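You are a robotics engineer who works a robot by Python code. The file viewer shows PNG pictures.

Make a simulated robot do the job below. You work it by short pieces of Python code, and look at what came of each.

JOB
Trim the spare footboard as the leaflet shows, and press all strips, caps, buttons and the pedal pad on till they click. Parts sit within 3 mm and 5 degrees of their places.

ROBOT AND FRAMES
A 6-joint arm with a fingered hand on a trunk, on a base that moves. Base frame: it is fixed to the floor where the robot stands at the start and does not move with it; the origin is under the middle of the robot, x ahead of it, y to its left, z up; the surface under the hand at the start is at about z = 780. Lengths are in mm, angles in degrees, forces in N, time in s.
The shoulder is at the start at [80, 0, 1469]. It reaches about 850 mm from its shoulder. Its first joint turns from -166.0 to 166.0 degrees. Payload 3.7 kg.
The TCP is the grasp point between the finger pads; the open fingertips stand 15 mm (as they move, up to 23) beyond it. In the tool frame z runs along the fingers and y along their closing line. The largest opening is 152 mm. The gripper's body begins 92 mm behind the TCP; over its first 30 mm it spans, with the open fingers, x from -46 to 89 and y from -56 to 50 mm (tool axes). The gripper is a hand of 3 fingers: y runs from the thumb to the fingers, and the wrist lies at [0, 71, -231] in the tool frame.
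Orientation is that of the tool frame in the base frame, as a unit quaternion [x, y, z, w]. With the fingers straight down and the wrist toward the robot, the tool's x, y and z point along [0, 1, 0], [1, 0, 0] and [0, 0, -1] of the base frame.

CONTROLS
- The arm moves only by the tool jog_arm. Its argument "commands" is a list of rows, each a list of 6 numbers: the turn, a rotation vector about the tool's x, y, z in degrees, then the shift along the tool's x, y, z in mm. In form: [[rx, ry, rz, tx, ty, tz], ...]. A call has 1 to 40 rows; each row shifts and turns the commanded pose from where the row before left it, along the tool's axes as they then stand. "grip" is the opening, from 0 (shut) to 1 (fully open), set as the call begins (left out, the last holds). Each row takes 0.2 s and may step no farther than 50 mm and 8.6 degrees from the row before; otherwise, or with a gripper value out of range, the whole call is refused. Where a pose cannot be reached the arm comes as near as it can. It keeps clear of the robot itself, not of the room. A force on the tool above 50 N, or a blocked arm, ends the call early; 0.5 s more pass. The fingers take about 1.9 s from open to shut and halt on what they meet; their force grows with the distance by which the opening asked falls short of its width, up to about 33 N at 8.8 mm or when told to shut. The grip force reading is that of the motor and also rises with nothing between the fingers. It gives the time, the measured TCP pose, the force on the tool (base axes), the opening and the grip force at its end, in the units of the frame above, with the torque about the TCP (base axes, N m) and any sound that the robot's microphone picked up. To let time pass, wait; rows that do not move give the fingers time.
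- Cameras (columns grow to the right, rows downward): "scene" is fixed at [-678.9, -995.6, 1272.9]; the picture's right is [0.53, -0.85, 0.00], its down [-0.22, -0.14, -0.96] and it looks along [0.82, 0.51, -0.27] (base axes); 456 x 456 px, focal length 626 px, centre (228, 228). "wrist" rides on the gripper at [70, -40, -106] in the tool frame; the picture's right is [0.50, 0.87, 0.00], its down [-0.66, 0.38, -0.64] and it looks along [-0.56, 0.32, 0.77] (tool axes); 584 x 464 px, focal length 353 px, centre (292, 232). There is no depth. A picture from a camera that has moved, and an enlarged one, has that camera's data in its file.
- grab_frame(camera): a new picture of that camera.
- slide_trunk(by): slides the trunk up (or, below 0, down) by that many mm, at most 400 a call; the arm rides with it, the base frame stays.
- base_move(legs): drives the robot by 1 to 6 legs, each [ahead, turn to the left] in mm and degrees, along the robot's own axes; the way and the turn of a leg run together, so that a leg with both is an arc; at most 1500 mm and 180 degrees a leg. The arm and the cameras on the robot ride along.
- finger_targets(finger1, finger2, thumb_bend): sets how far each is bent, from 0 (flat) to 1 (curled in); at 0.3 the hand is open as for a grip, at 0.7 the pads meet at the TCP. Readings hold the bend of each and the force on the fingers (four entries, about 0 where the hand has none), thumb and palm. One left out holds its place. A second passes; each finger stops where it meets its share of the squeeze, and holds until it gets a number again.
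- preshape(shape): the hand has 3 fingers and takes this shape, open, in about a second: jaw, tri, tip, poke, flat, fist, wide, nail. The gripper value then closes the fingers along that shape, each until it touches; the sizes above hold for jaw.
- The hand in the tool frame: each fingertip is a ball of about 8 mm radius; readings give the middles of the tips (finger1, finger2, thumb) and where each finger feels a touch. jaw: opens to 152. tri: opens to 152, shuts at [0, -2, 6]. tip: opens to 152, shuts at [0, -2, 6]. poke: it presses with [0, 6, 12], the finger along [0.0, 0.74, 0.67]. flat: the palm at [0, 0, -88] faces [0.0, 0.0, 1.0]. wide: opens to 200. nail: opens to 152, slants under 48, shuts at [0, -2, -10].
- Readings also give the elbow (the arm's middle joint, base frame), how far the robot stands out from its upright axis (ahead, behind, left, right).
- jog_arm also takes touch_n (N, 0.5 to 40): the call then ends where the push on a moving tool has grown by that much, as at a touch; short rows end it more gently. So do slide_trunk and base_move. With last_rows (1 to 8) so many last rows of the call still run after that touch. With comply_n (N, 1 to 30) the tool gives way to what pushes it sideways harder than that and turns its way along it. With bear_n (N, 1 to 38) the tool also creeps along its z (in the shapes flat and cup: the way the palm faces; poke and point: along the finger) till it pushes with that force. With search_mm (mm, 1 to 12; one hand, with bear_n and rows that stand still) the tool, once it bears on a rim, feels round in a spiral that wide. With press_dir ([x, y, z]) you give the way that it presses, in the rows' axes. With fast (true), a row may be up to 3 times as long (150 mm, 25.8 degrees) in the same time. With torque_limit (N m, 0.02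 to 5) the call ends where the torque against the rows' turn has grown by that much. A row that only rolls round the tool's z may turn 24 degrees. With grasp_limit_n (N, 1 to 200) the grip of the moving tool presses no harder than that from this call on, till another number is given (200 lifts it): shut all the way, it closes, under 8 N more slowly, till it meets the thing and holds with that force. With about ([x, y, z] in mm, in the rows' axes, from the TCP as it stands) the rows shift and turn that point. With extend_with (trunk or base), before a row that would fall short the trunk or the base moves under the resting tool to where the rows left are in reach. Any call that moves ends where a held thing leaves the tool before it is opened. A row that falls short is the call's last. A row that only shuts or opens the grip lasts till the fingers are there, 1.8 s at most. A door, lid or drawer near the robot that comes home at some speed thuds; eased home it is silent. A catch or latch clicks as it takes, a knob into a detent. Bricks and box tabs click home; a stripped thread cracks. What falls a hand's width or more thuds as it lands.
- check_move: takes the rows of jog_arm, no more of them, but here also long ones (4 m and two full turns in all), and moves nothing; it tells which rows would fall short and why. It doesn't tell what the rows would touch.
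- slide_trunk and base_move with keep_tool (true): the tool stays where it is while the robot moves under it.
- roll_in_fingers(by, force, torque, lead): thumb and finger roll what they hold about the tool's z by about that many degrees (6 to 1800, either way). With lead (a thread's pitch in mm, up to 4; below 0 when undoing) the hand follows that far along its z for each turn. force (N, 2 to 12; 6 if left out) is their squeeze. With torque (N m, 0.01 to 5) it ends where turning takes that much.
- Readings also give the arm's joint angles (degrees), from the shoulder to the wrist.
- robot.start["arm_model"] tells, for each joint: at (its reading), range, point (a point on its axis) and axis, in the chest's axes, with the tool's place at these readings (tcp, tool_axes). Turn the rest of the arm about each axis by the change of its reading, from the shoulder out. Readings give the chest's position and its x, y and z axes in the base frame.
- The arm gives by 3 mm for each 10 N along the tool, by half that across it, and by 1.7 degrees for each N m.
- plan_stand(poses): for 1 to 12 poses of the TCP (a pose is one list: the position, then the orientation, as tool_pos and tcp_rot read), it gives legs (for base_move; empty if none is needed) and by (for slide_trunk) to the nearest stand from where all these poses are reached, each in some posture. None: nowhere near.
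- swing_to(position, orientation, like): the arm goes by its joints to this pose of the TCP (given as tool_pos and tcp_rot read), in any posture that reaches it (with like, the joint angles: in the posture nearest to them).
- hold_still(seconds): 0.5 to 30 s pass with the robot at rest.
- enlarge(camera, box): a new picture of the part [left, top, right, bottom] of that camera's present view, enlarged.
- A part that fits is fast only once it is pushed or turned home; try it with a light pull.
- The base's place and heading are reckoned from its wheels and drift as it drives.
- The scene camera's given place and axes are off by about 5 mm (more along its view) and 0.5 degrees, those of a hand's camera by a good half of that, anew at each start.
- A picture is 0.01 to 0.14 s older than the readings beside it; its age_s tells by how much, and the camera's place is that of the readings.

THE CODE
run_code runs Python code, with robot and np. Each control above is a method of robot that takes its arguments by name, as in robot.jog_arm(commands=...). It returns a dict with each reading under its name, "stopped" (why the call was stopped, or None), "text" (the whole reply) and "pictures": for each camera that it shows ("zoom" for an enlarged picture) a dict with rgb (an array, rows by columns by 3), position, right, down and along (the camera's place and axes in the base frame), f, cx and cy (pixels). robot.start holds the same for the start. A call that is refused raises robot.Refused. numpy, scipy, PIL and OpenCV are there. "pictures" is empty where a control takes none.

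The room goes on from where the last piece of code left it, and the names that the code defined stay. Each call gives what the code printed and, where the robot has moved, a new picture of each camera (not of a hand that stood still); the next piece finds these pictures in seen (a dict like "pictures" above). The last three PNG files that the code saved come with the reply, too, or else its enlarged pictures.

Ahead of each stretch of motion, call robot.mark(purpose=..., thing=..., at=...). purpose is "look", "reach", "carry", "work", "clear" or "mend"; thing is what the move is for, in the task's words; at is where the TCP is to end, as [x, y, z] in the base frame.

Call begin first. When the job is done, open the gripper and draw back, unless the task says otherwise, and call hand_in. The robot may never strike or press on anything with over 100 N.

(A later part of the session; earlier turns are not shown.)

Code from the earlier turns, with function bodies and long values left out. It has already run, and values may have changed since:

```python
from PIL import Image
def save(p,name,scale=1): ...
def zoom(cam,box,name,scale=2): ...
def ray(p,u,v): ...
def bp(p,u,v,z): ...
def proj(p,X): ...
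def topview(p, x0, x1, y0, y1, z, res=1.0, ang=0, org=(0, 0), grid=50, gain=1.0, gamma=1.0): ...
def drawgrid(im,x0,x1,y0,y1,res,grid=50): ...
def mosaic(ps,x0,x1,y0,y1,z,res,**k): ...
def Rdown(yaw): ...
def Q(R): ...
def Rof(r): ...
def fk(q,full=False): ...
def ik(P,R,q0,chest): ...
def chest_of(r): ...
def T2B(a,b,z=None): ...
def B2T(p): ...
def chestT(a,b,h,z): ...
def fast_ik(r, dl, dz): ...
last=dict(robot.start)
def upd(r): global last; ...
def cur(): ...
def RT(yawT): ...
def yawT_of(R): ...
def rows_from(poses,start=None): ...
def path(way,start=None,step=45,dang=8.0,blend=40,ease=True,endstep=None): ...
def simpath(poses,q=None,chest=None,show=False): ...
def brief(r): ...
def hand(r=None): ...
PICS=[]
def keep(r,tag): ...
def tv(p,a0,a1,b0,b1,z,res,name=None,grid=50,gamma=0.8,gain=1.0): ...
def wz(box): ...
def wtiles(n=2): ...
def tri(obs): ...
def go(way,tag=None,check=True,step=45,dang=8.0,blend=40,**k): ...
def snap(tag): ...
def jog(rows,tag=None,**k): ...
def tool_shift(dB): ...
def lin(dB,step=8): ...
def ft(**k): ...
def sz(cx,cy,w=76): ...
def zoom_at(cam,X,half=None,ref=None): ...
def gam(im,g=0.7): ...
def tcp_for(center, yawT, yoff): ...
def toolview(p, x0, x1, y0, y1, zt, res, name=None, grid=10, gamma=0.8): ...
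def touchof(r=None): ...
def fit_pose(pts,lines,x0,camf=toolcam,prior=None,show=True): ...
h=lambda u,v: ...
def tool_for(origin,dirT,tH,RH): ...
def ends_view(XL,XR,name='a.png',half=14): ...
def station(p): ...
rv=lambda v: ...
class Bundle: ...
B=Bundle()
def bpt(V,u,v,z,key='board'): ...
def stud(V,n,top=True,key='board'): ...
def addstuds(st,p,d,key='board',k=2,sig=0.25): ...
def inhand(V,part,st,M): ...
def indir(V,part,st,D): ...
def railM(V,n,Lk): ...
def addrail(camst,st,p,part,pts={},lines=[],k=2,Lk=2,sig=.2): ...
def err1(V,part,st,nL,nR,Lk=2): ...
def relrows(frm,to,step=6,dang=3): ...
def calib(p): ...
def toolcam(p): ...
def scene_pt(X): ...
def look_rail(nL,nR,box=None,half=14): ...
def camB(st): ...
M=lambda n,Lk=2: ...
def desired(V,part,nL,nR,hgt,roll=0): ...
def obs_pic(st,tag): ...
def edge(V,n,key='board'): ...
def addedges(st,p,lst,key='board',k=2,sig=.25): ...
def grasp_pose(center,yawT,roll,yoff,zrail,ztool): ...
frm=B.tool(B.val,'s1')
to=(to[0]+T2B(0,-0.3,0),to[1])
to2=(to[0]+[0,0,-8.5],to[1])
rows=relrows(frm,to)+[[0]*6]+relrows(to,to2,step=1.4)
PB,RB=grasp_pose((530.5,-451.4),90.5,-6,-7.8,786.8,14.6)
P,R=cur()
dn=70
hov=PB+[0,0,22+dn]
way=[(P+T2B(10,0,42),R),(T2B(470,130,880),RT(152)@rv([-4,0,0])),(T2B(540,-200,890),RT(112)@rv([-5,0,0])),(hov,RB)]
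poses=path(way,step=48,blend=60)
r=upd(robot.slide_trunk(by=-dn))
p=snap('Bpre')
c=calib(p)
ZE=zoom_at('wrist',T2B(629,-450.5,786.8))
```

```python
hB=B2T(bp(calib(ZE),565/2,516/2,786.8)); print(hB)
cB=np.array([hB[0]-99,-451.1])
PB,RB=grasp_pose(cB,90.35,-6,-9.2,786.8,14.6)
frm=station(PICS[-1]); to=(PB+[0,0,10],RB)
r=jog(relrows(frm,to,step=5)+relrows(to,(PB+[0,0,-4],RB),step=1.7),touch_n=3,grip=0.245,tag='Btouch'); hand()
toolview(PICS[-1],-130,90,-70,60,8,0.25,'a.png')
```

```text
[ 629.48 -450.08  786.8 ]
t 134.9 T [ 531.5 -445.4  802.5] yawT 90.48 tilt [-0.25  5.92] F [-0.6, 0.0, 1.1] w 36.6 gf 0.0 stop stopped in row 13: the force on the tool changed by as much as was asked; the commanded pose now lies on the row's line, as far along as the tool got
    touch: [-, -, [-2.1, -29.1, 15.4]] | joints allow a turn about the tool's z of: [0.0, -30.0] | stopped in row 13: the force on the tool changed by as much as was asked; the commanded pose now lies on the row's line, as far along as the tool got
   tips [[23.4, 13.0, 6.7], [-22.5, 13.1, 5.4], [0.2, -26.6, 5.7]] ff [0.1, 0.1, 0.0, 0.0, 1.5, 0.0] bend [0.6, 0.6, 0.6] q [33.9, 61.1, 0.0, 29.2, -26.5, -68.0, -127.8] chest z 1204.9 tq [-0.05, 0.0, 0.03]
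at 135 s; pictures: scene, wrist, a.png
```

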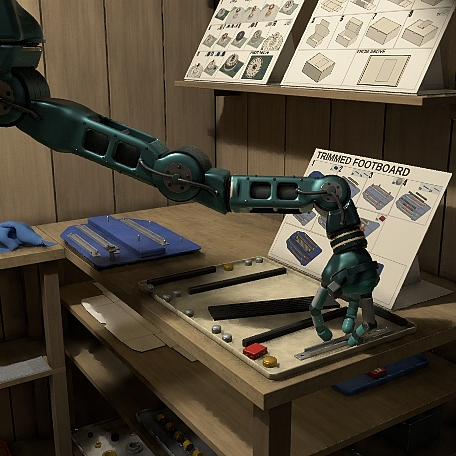

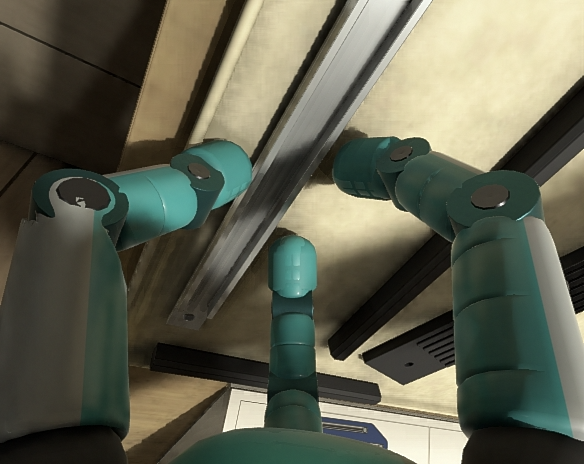

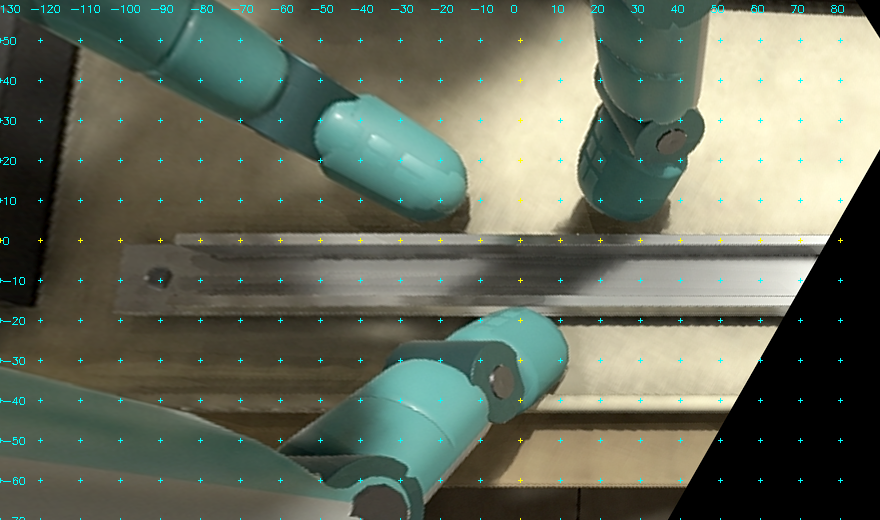

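```python
r=jog([[0]*6]*5,grip=0.05,grasp_limit_n=10); hand()
robot.mark(purpose='carry',thing='second short channel',at=T2B(551,298,827).tolist())
r=jog(lin([0,0,4],4)+lin([0,0,8],8)+[[0]*6],tag='Blift'); hand()
ZE=zoom_at('wrist',cur()[0]+cur()[1]@np.array([-99,-7,15])); save(ZE,'a.png',2)
Zm=wz([270,0,470,159]); save(Zm,'b.png',2)
SA=zoom_at('scene',scene_pt(T2B(432,-451,799)),half=16); SB=zoom_at('scene',scene_pt(T2B(629,-450,799)),half=16)
Image.fromarray(np.hstack([gam(SA['rgb']),gam(SB['rgb'])])).resize((1368,684),Image.LANCZOS).save('c.png')
```

```text
t 136.5 T [ 530.3 -442.5  802.7] yawT 90.47 tilt [-0.38  6.01] F [-0.3, -0.4, 1.9] w 24.7 gf 10.1 stop None
    mean force: [-0.01, 0.28, 2.3] | touch: [[13.6, 1.6, 12.0], [-13.6, 2.0, 12.1], [-0.4, -15.5, 7.5]] | joints allow a turn about the tool's z of: [0.0, -30.0]
   tips [[13.7, 7.1, 4.0], [-13.0, 8.4, 2.4], [0.2, -21.8, 5.3]] ff [7.9, 6.0, 0.0, 0.0, 11.8, 0.0] bend [0.68, 0.68, 0.63] q [33.9, 60.7, 0.0, 30.2, -26.3, -68.7, -128.1] chest z 1204.9 tq [0.03, 0.02, 0.02]
t 137.5 T [ 530.2 -444.7  813. ] yawT 90.47 tilt [-0.38  6.01] F [-0.4, -1.5, -0.5] w 24.1 gf 9.9 stop None
    touch: [[12.1, 1.7, 13.0], [-14.0, 2.3, 12.2], [-0.3, -16.8, 7.5]] | joints allow a turn about the tool's z of: [10.0, -30.0]
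   tips [[11.6, 6.9, 3.8], [-12.0, 7.5, 3.9], [0.2, -22.1, 6.9]] ff [6.7, 5.9, 0.0, 0.1, 12.7, 0.0] bend [0.68, 0.68, 0.63] q [33.9, 59.9, 0.0, 34.4, -25.8, -71.7, -129.7] chest z 1204.9 tq [-0.01, 0.0, -0.02]
at 138 s; pictures: scene, wrist, a.png, b.png, c.png
```

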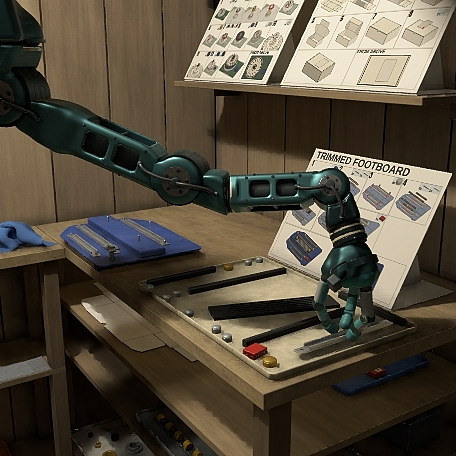

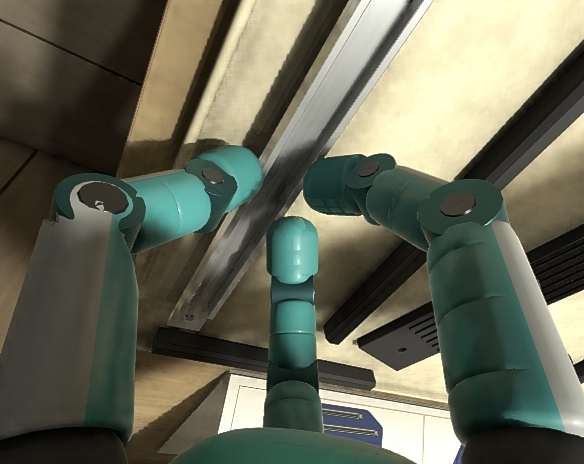

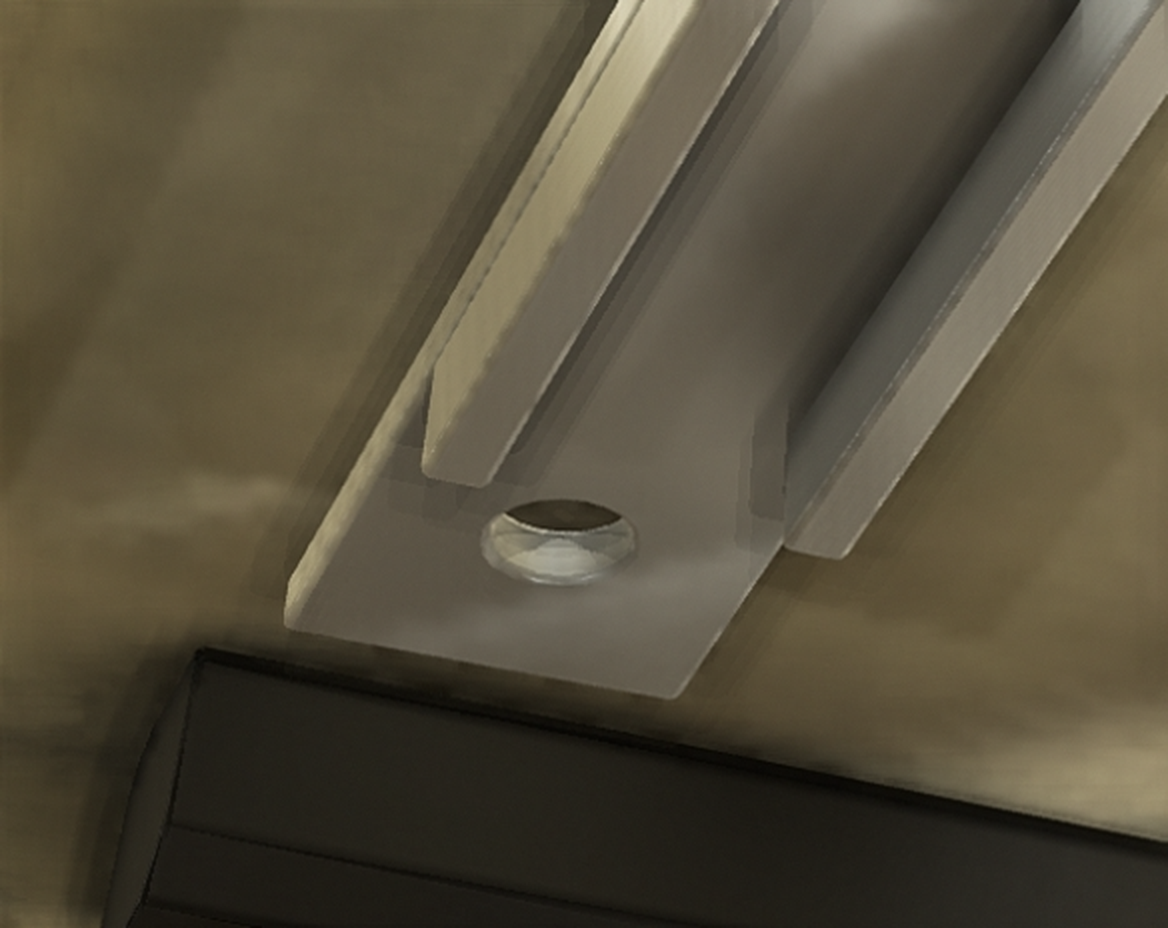

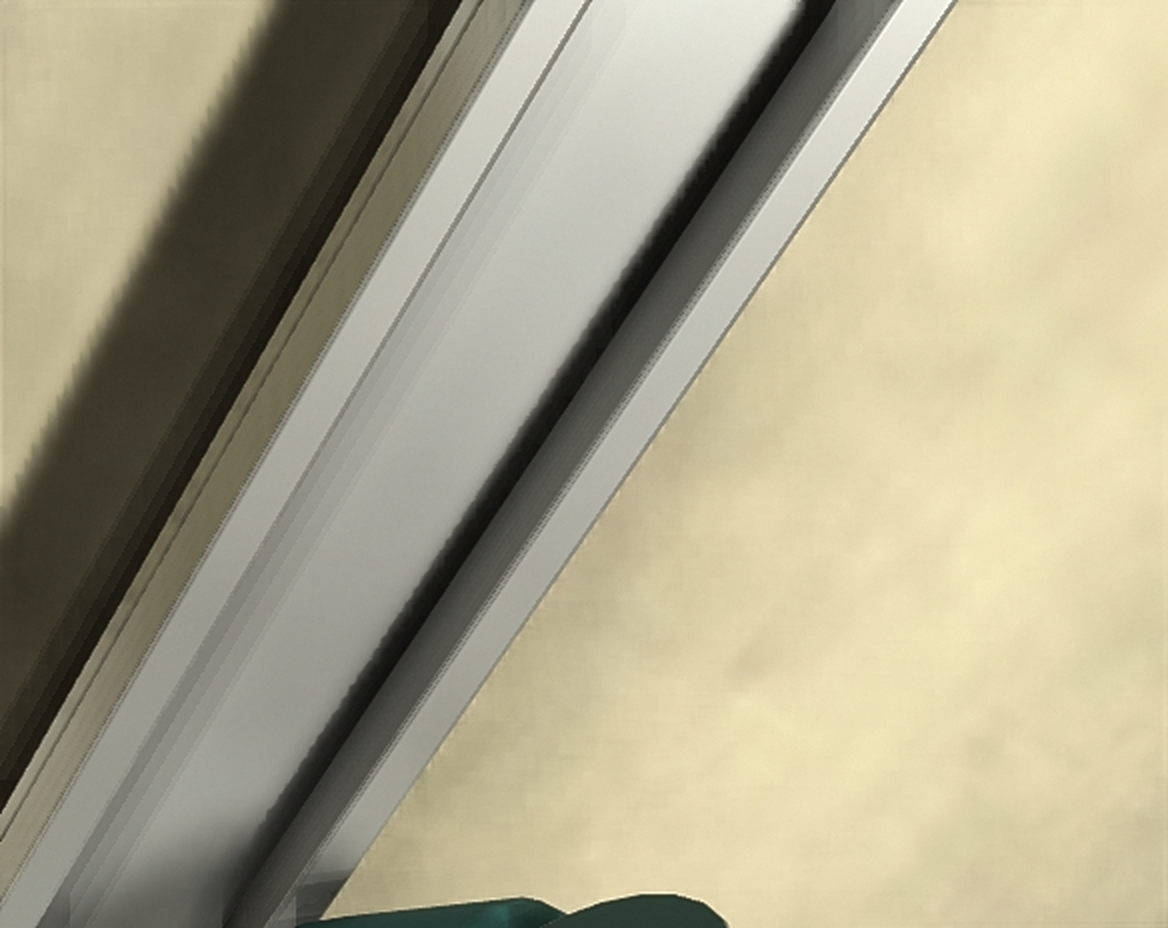

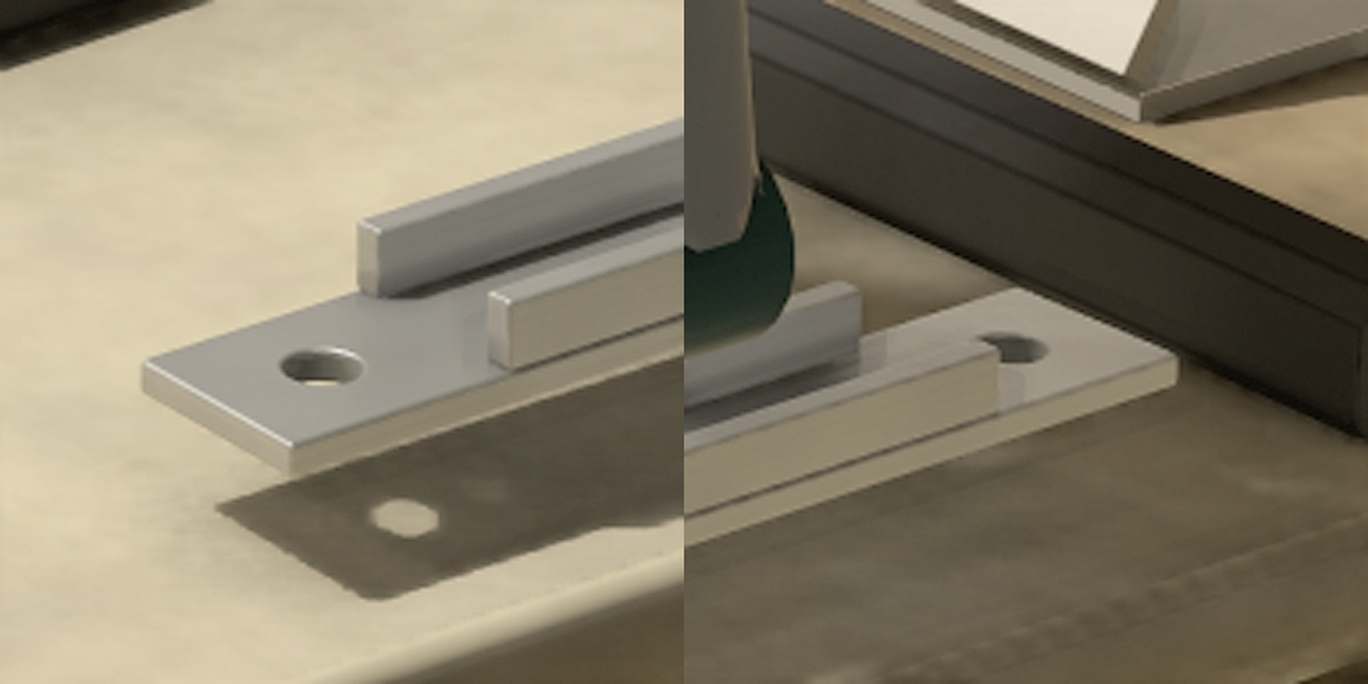

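```python
B.addst('Bl',ZE); B.par('rail7',[-99,-7,16,8,0,0],[10,5,5,10,3,3])
addrail('Bl','Bl',ZE,'rail7',{'c-':(286,628),'c+':(676,700),'h':(558,542),'w+':(846,559),'w-':(423,474)},[('w+',(1168,101)),('b-',(618,0)),('w-',(695,0))],Lk=3)
addrail('Bl','Bl',Zm,'rail7',{},[('w+',(958,0)),('w+',(323,918)),('w-',(533,0)),('b-',(462,0)),('b-',(0,813))],Lk=3)
addrail('scene','Bl',SA,'rail7',{'H':(322,366),'C+':(143,361),'C-':(290,445),'B-':(290,475),'W+':(357,221),'W-':(511,295)},k=1.5,Lk=3)
addrail('scene','Bl',SB,'rail7',{'c-':(1178-684,356),'c+':(1018-684,287),'w-':(998-684,350),'h':(1013-684,348)},k=1.5,Lk=3,sig=.3)
B.solve(free=['rail7','st_Bl','scene','odo']); print(B.val['rail7'],B.val['st_Bl'])
Pg,Rg=desired(B.val,'rail7','FS_L','FS_R',2.7+5,roll=2); print(B2T(Pg),yawT_of(Rg),np.degrees(np.arccos(-Rg[2,2])))
r=upd(robot.slide_trunk(by=45)); brief(r)
way=[(T2B(560,-200,860),RT(116)@rv([-6,0,0])),(T2B(560,100,862),RT(158)@rv([-6,0,0])),(Pg+T2B(0,-10,20),Rg),(Pg,Rg)]
poses=path(way,step=40,dang=6,blend=30); print(len(poses),simpath(poses))
x=B.val['rail7']
for P,R in poses[-9:]: print([B2T(P+R@(x[:3]+rv(x[3:])@[s,0,2.7])).round(0).tolist() for s in (-11,209)])
print(max(B2T(P+R@(x[:3]+rv(x[3:])@[-11,0,2.7]))[0] for P,R in poses))
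```

```text
rms 0.68
   drop1 NS_L [0.46 1.46]
[-98.45  -7.65  13.64   7.99  -0.57   0.08] [-0.18  0.39 -0.46 -0.01  0.01  0.06]
[547.74 298.56 837.36] 178.53962258662727 6.01700755010329
t 138.6 T [ 529.6 -443.1  857.3] yawT 90.47 tilt [-0.38  6.01] F [-0.3, -0.4, -1.2] w 23.9 gf 10.1 stop None
    touch: [[12.1, 2.6, 13.3], [-12.8, 1.3, 11.2], [0.2, -17.4, 7.5]]
21 {'err': np.float64(0.0), 'elbow_z': 964, 'j6': -101, 'j7': 149, 'q': array([ -46.83,   39.98,    0.  ,   71.63,  -21.48,  -84.8 , -143.65])}
[[621.0, 130.0, 845.0], [509.0, -59.0, 842.0]]
[[612.0, 174.0, 845.0], [518.0, -25.0, 843.0]]
[[603.0, 217.0, 845.0], [526.0, 11.0, 843.0]]
[[593.0, 259.0, 843.0], [532.0, 47.0, 842.0]]
[[582.0, 300.0, 842.0], [537.0, 85.0, 841.0]]
[[572.0, 340.0, 841.0], [543.0, 122.0, 840.0]]
[[561.0, 380.0, 840.0], [548.0, 160.0, 840.0]]
[[557.0, 402.0, 830.0], [551.0, 183.0, 830.0]]
[[557.0, 408.0, 819.0], [551.0, 188.0, 819.0]]
660.253074671153
at 139 s; pictures: scene, wrist
```

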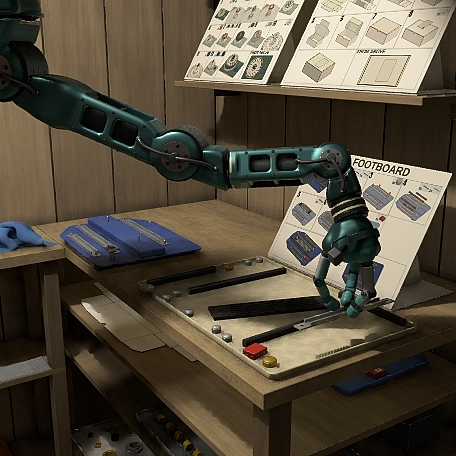

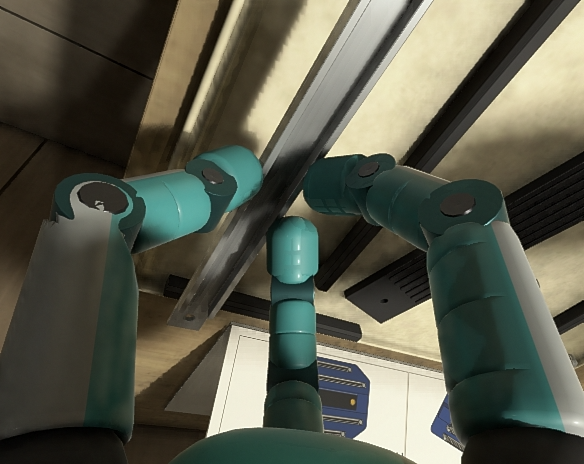

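```python
r=jog(rows_from(poses)+[[0]*6],tag='FSh1'); hand()
SL,SR,ZL=look_rail('FS_L','FS_R')
ZA=wz([120,0,330,167]); save(ZA,'c.png',2)
```

```text
t 143.6 T [553.  297.3 840. ] yawT 177.84 tilt [-5.71 -0.29] F [0.5, 0.5, 0.8] w 10.5 gf 8.4 stop stopped in row 22: the held thing left the tool; the commanded pose is now the measured one
    joints allow a turn about the tool's z of: [60.0, -20.0] | stopped in row 22: the held thing left the tool; the commanded pose is now the measured one
   tips [[10.7, 5.7, 5.3], [-11.6, 7.9, 6.6], [-0.6, -14.6, 6.7]] ff [0.0, 0.1, 0.1, 0.0, 0.0, 0.0] bend [0.68, 0.67, 0.67] q [-46.3, 40.6, 0.0, 70.8, -21.6, -84.4, -143.5] chest z 1250.0 tq [-0.01, 0.0, 0.0]
at 144 s; pictures: scene, wrist, a.png, b.png, c.png
```

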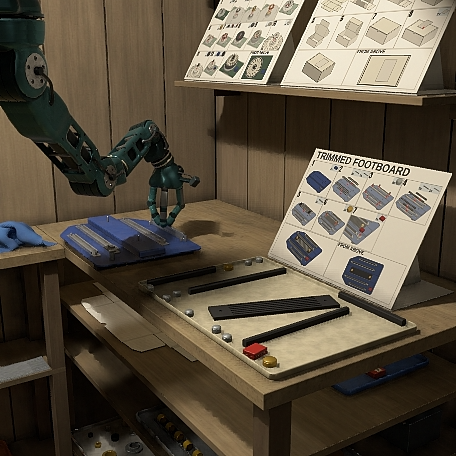

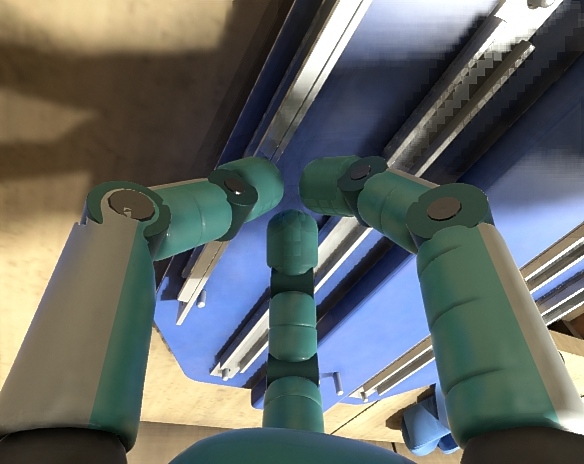

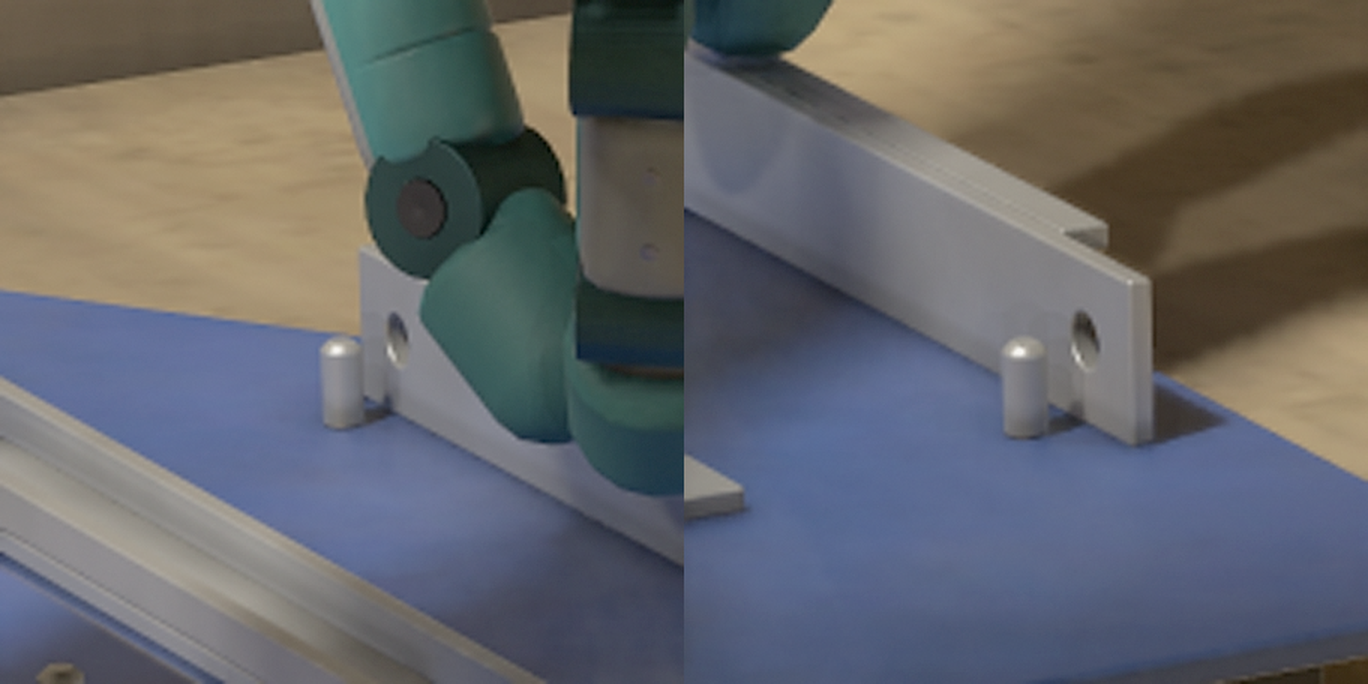

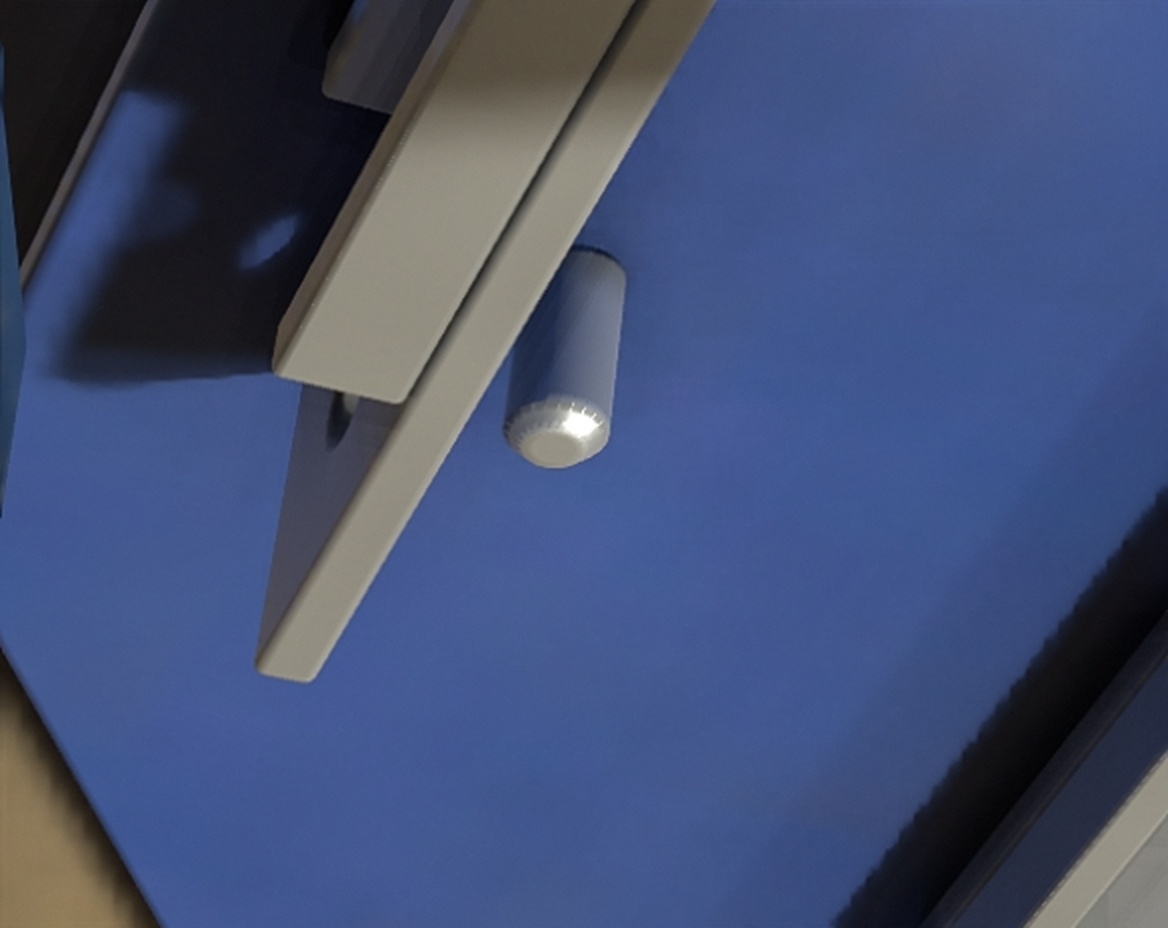

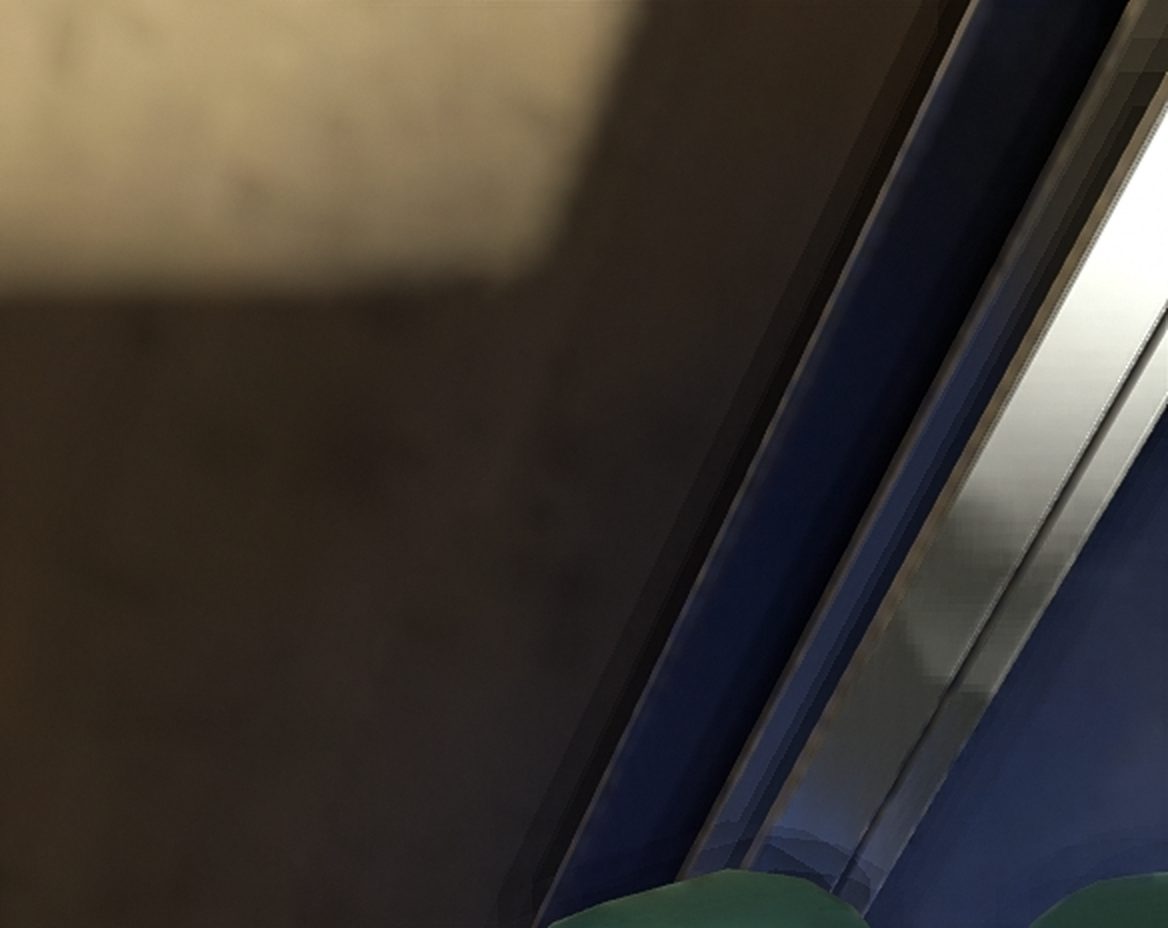

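```python
B.addst('f1',ZL); p=PICS[-1]
addstuds('f1',ZL,dict(FS_L=(555,449),FS_Lb=(578,280)),sig=.2)
addstuds('scene',SR,dict(FS_R=(1023-684,340),FS_Rb=(1025-684,431)),k=1.5,sig=.2); addstuds('scene',SL,dict(FS_L=(341,339),FS_Lb=(343,423)),k=1.5,sig=.2)
addedges('f1',ZL,[('chF',(3,648),(160,925))]); addedges('f1',ZA,[('far',(975,5),(545,920))],sig=.5)
B.par('stand',[123,199,0],[5,10,3])  # u of the base face, v of the left hole, yaw
def standpt(V,M):
    u,v,ps=V['stand']; w=V['rdim'][0]; t=V['rdim'][4]; a=np.radians(ps)
    du=(t-M[2]); dv=-M[0]
    return bpt(V,u+du*np.cos(a)-dv*np.sin(a),v+du*np.sin(a)+dv*np.cos(a),w-M[1])
for n,uv in {'c-':(256,669),'b-':(314,684),'w-':(274,372)}.items(): B.pt('f1',ZL,np.array(uv)/2,(lambda V,n=n:standpt(V,railM(V,n,3))),.2,'stand'+n)
for uv,pp in [((716,0),ZL),((1165,420),ZA),((868,915),ZA)]:
    B.ln('f1',pp,np.array(uv)/2,(lambda V:(standpt(V,railM(V,'b-',3)),standpt(V,railM(V,'B-',3))-standpt(V,railM(V,'b-',3)))),.2,'standline')
for n,uv in {'B-':(1132-684,281),'B+':(1135-684,446),'C+':(1153-684,440),'C-':(1151-684,277),'W-':(1107-684,224)}.items(): B.pt('scene',SR,np.array(uv)/1.5,(lambda V,n=n:standpt(V,railM(V,n,3))),.2,'stand'+n)
B.pt('scene',SL,np.array((359,250))/1.5,lambda V:standpt(V,railM(V,'b-',3)),.25,'standb-')
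B.pt('scene',SL,np.array((398,341))/1.5,lambda V:standpt(V,(0,0,V['rdim'][4])),.25,'standh'); B.pt('scene',SR,np.array((1085-684,341))/1.5,lambda V:standpt(V,(V['dims'][3],0,V['rdim'][4])),.25,'standH')
B.solve(free=['stand','st_f1','board','edges','dims','scene','odo'])
print(B.sig(lambda V:np.r_[V['stand'],B2T(standpt(V,(0,0,2.7))-stud(V,'FS_L')),B2T(standpt(V,(V['dims'][3],0,2.7))-stud(V,'FS_R'))]),B.val['dims'],B.val['board'])
```

```text
rms 0.69
   drop1 NS_L [0.47 1.48]
(array([122.89, 197.39,   0.  ,   7.3 ,  -0.6 ,  -0.87,   7.31,  -0.6 ,  -0.87]), array([0.13, 0.21, 0.05, 0.13, 0.19, 0.07, 0.14, 0.19, 0.07])) [ 67.68 115.56 277.64 197.8    9.15 229.1   10.2   18.06  15.33] [435.61 201.98  -1.5  804.15]
at 144 s; pictures: none, as the robot has not moved
```

```python
V=B.val
Rt=RT(178.5)@rv([-12,0,0]); TH0=np.array([0,-46,6.])
def thumb_at(u,hh,v=99): return (bpt(V,u,v,hh)-Rt@TH0,Rt)
robot.mark(purpose='mend',thing='second short channel',at=thumb_at(128,22)[0].tolist())
frm=B.tool(V,'f1'); a1=thumb_at(143,36); a2=thumb_at(143,20)
up=(frm[0]+[0,0,6],frm[1])
rows=relrows(frm,up)+relrows(up,a1,step=4,dang=1.8)+[[0]*6]+relrows(a1,a2,step=6)
print(simpath([up,a1,a2]))
r=jog(rows+[[0]*6],grip=0.5,tag='tip0'); hand()
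P,R=station(PICS[-1]); t=P+R@np.array(last['fingertips'][2])
def toboard(X):
    a,b,ps,z=B.val['board']; T=B2T(X); c,s=np.cos(np.radians(ps)),np.sin(np.radians(ps)); d=T[:2]-[a,b]
    return np.array([c*d[0]+s*d[1],-s*d[0]+c*d[1],T[2]-z])
print('thumb',toboard(t))
Zs=zoom_at('scene',scene_pt(bpt(V,125,90,15)),half=30); save(Zs,'b.png',2)
```

```text
{'err': np.float64(0.0), 'elbow_z': 1014, 'j6': -91, 'j7': 145, 'q': array([ -45.37,   42.07,    0.  ,   68.72,  -16.98,  -88.2 , -144.52])}
t 146.2 T [537.7 297.4 839.8] yawT 178.46 tilt [-12.11   0.11] F [0.3, 0.1, -0.2] w 75.9 gf 0.2 stop None
    joints allow a turn about the tool's z of: [60.0, -30.0]
   tips [[40.1, 23.1, 5.7], [-40.0, 23.6, 6.0], [-0.2, -46.1, 6.7]] ff [0.0, 0.1, 0.0, 0.0, 0.0, 0.0] bend [0.5, 0.5, 0.5] q [-45.3, 42.3, 0.0, 68.3, -17.0, -88.2, -144.6] chest z 1250.0 tq [-0.01, 0.02, -0.02]
thumb [143.65  98.45  18.95]
at 146 s; pictures: scene, wrist, b.png
```

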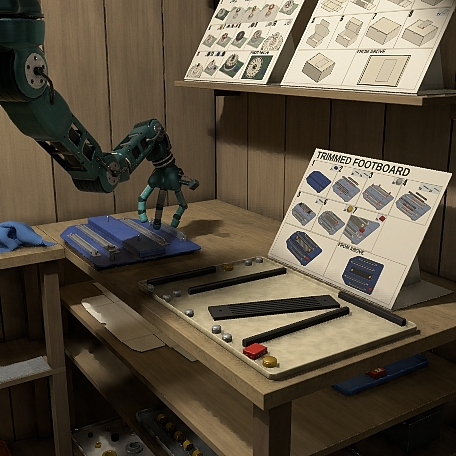

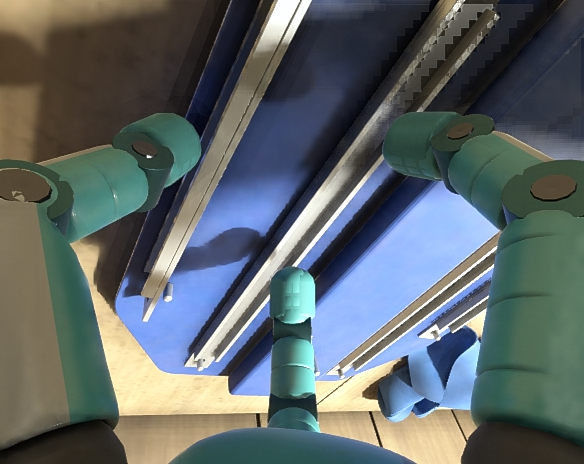

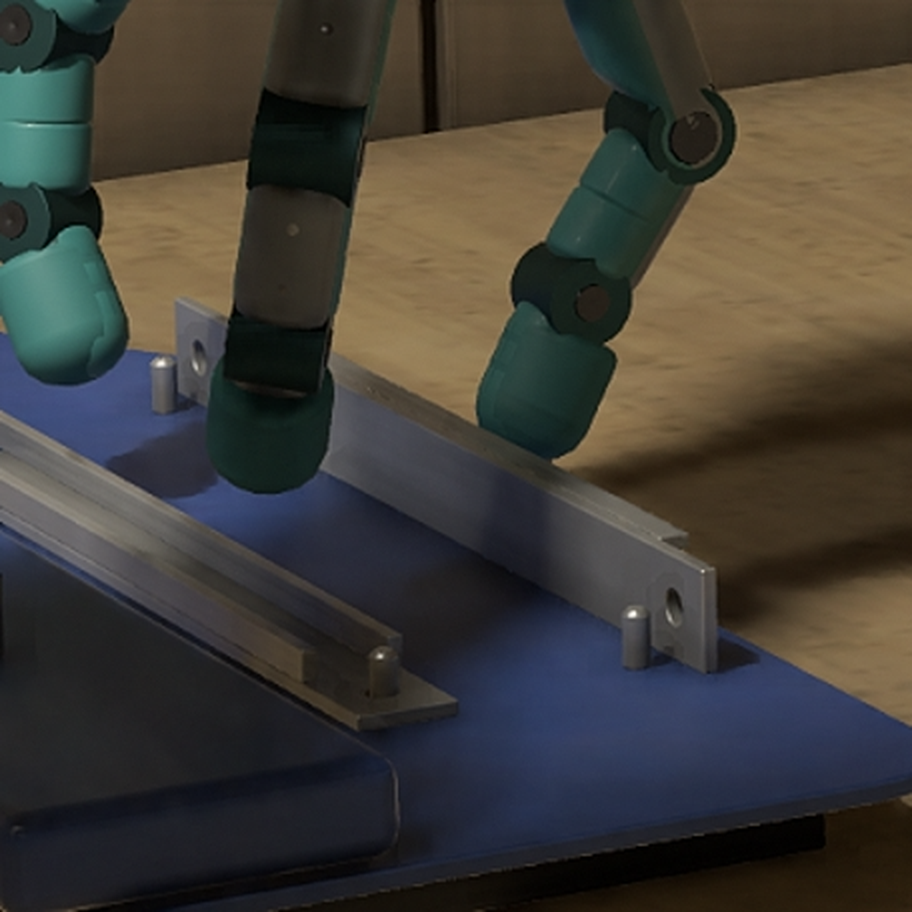

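```python
V=B.val
def thumb_path(pts,start,step=1.6):
    rows=[]; prev=thumb_at(*start)
    for q in pts:
        nx=thumb_at(*q); rows+=relrows(prev,nx,step=step); prev=nx
    return rows
r=jog(thumb_path([(138,18.5),(135,19.7),(131.3,21.4),(127,22.5)],(143.6,19.3)),touch_n=4,tag='tip1'); hand()
P,R=station(PICS[-1]); print('thumb',toboard(P+R@np.array(last['fingertips'][2])))
SL,SR,ZL=look_rail('FS_L','FS_R')
```

```text
t 149.3 T [521.1 298.9 842.1] yawT 178.41 tilt [-12.04   0.21] F [-0.7, 0.0, 0.0] w 75.7 gf 0.1 stop None
    touch: [-, -, [0.5, -41.4, 12.8]] | joints allow a turn about the tool's z of: [70.0, -30.0]
   tips [[40.1, 23.1, 5.7], [-40.0, 23.6, 6.0], [-0.2, -46.1, 6.7]] ff [0.0, 0.0, 0.0, 0.1, 0.5, 0.1] bend [0.5, 0.5, 0.5] q [-46.5, 39.9, 0.0, 73.7, -17.4, -91.3, -144.4] chest z 1250.0 tq [0.01, -0.02, 0.02]
thumb [126.73  99.41  21.86]
at 149 s; pictures: scene, wrist, a.png, b.png
```

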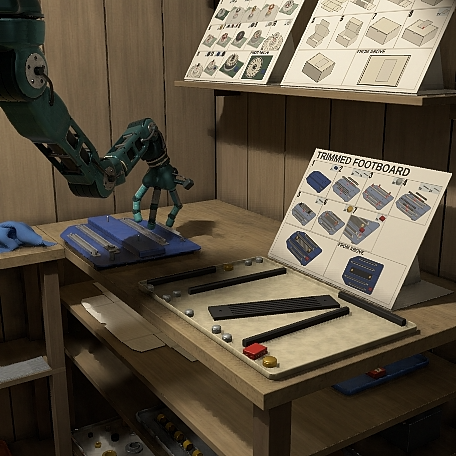

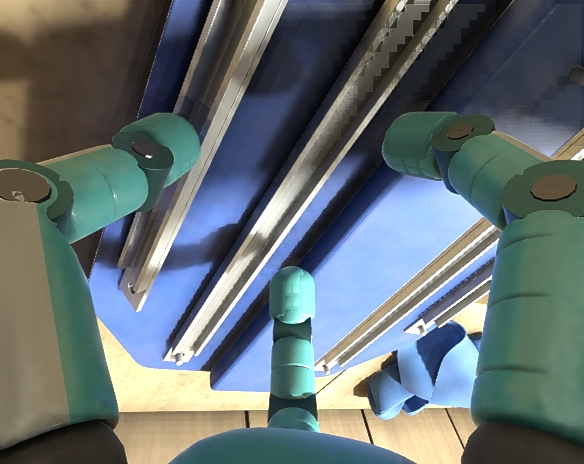

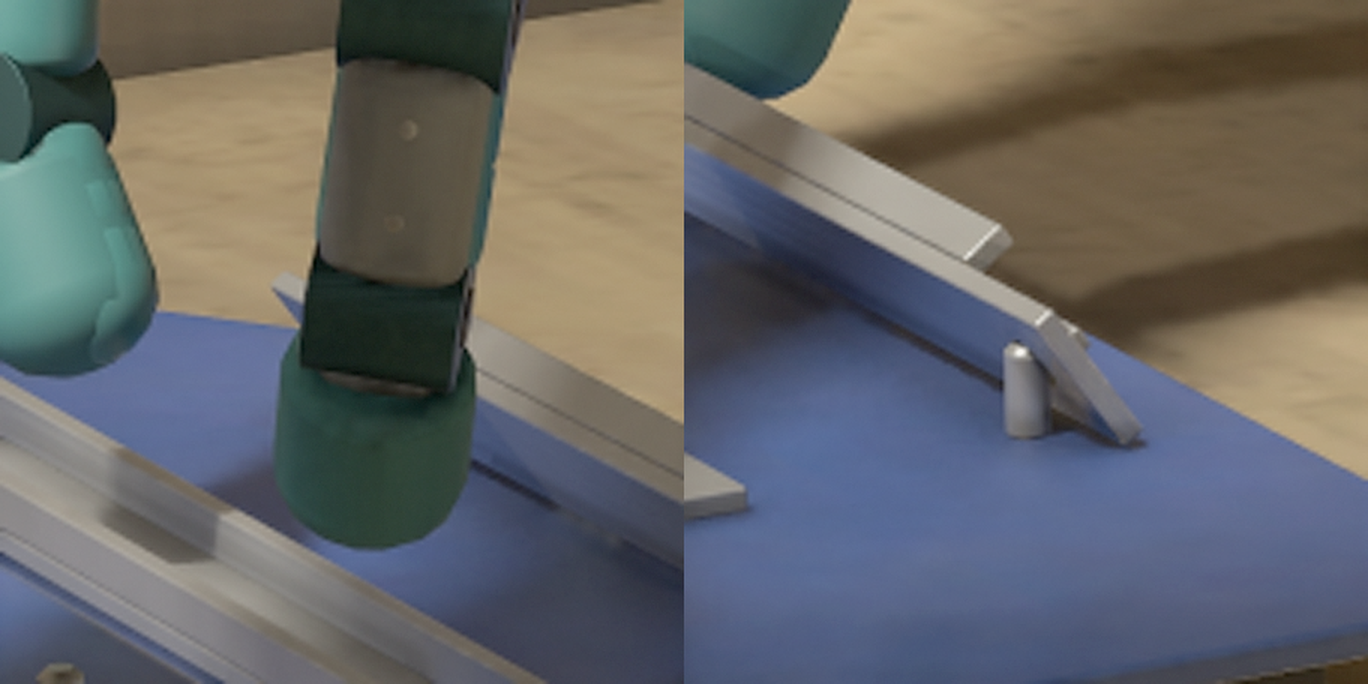

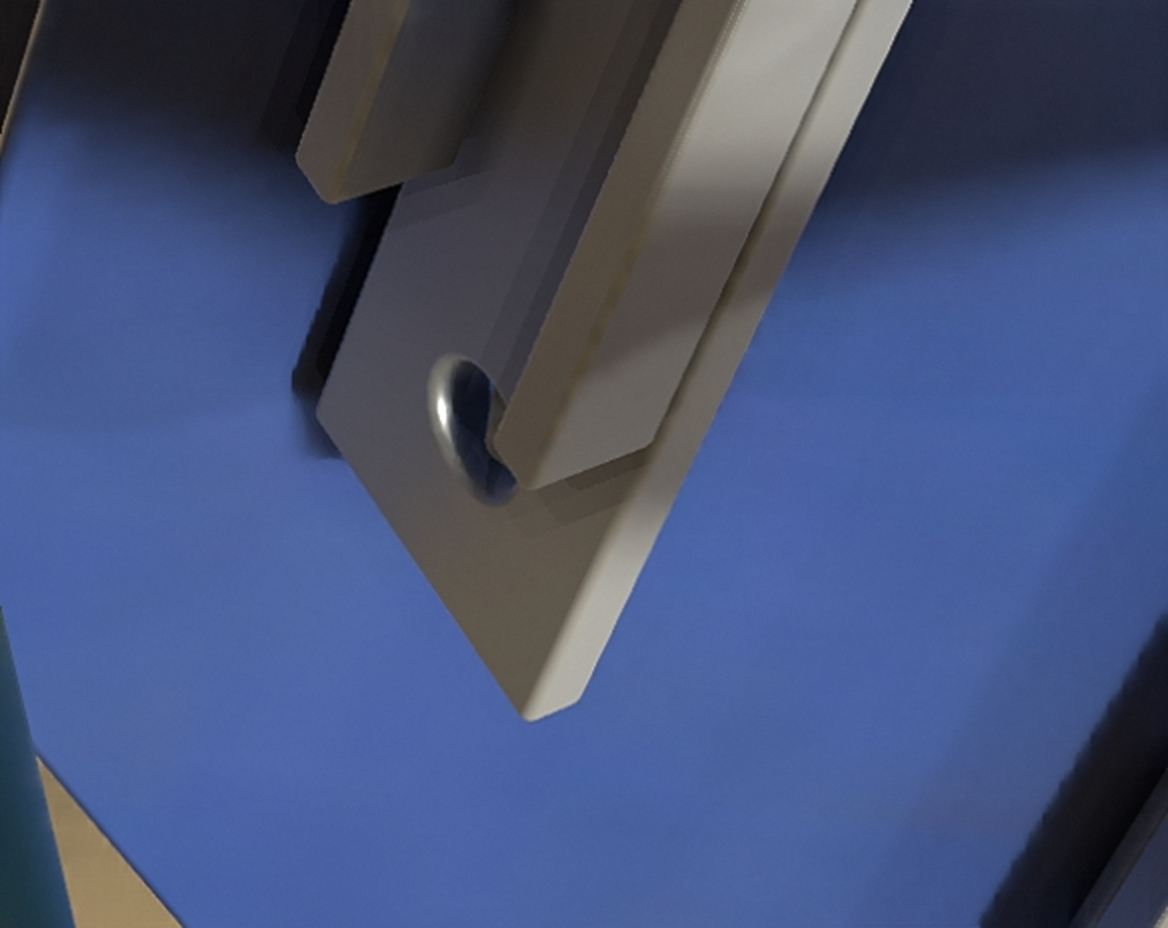

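```python
V=B.val
r=jog(thumb_path([(122.9,22.0),(119.3,20.3),(117,18)],(126.7,21.9),step=1.2),touch_n=5,tag='tip2'); hand()
P,R=station(PICS[-1]); print('thumb',toboard(P+R@np.array(last['fingertips'][2])))
SL,SR,ZL=look_rail('FS_L','FS_R')
```

```text
t 151.8 T [509.6 298.9 837.7] yawT 178.48 tilt [-12.14   0.27] F [-0.6, -1.0, -0.4] w 75.7 gf 0.0 stop None
    joints allow a turn about the tool's z of: [70.0, -30.0]
   tips [[40.1, 23.1, 5.7], [-40.0, 23.6, 6.0], [-0.2, -46.1, 6.7]] ff [0.0, 0.0, 0.0, 0.0, 0.0, 0.1] bend [0.5, 0.5, 0.5] q [-47.2, 38.3, 0.0, 75.9, -17.7, -92.1, -144.0] chest z 1250.0 tq [-0.01, 0.03, -0.01]
thumb [115.68  99.37  17.87]
at 152 s; pictures: scene, wrist, a.png, b.png
```

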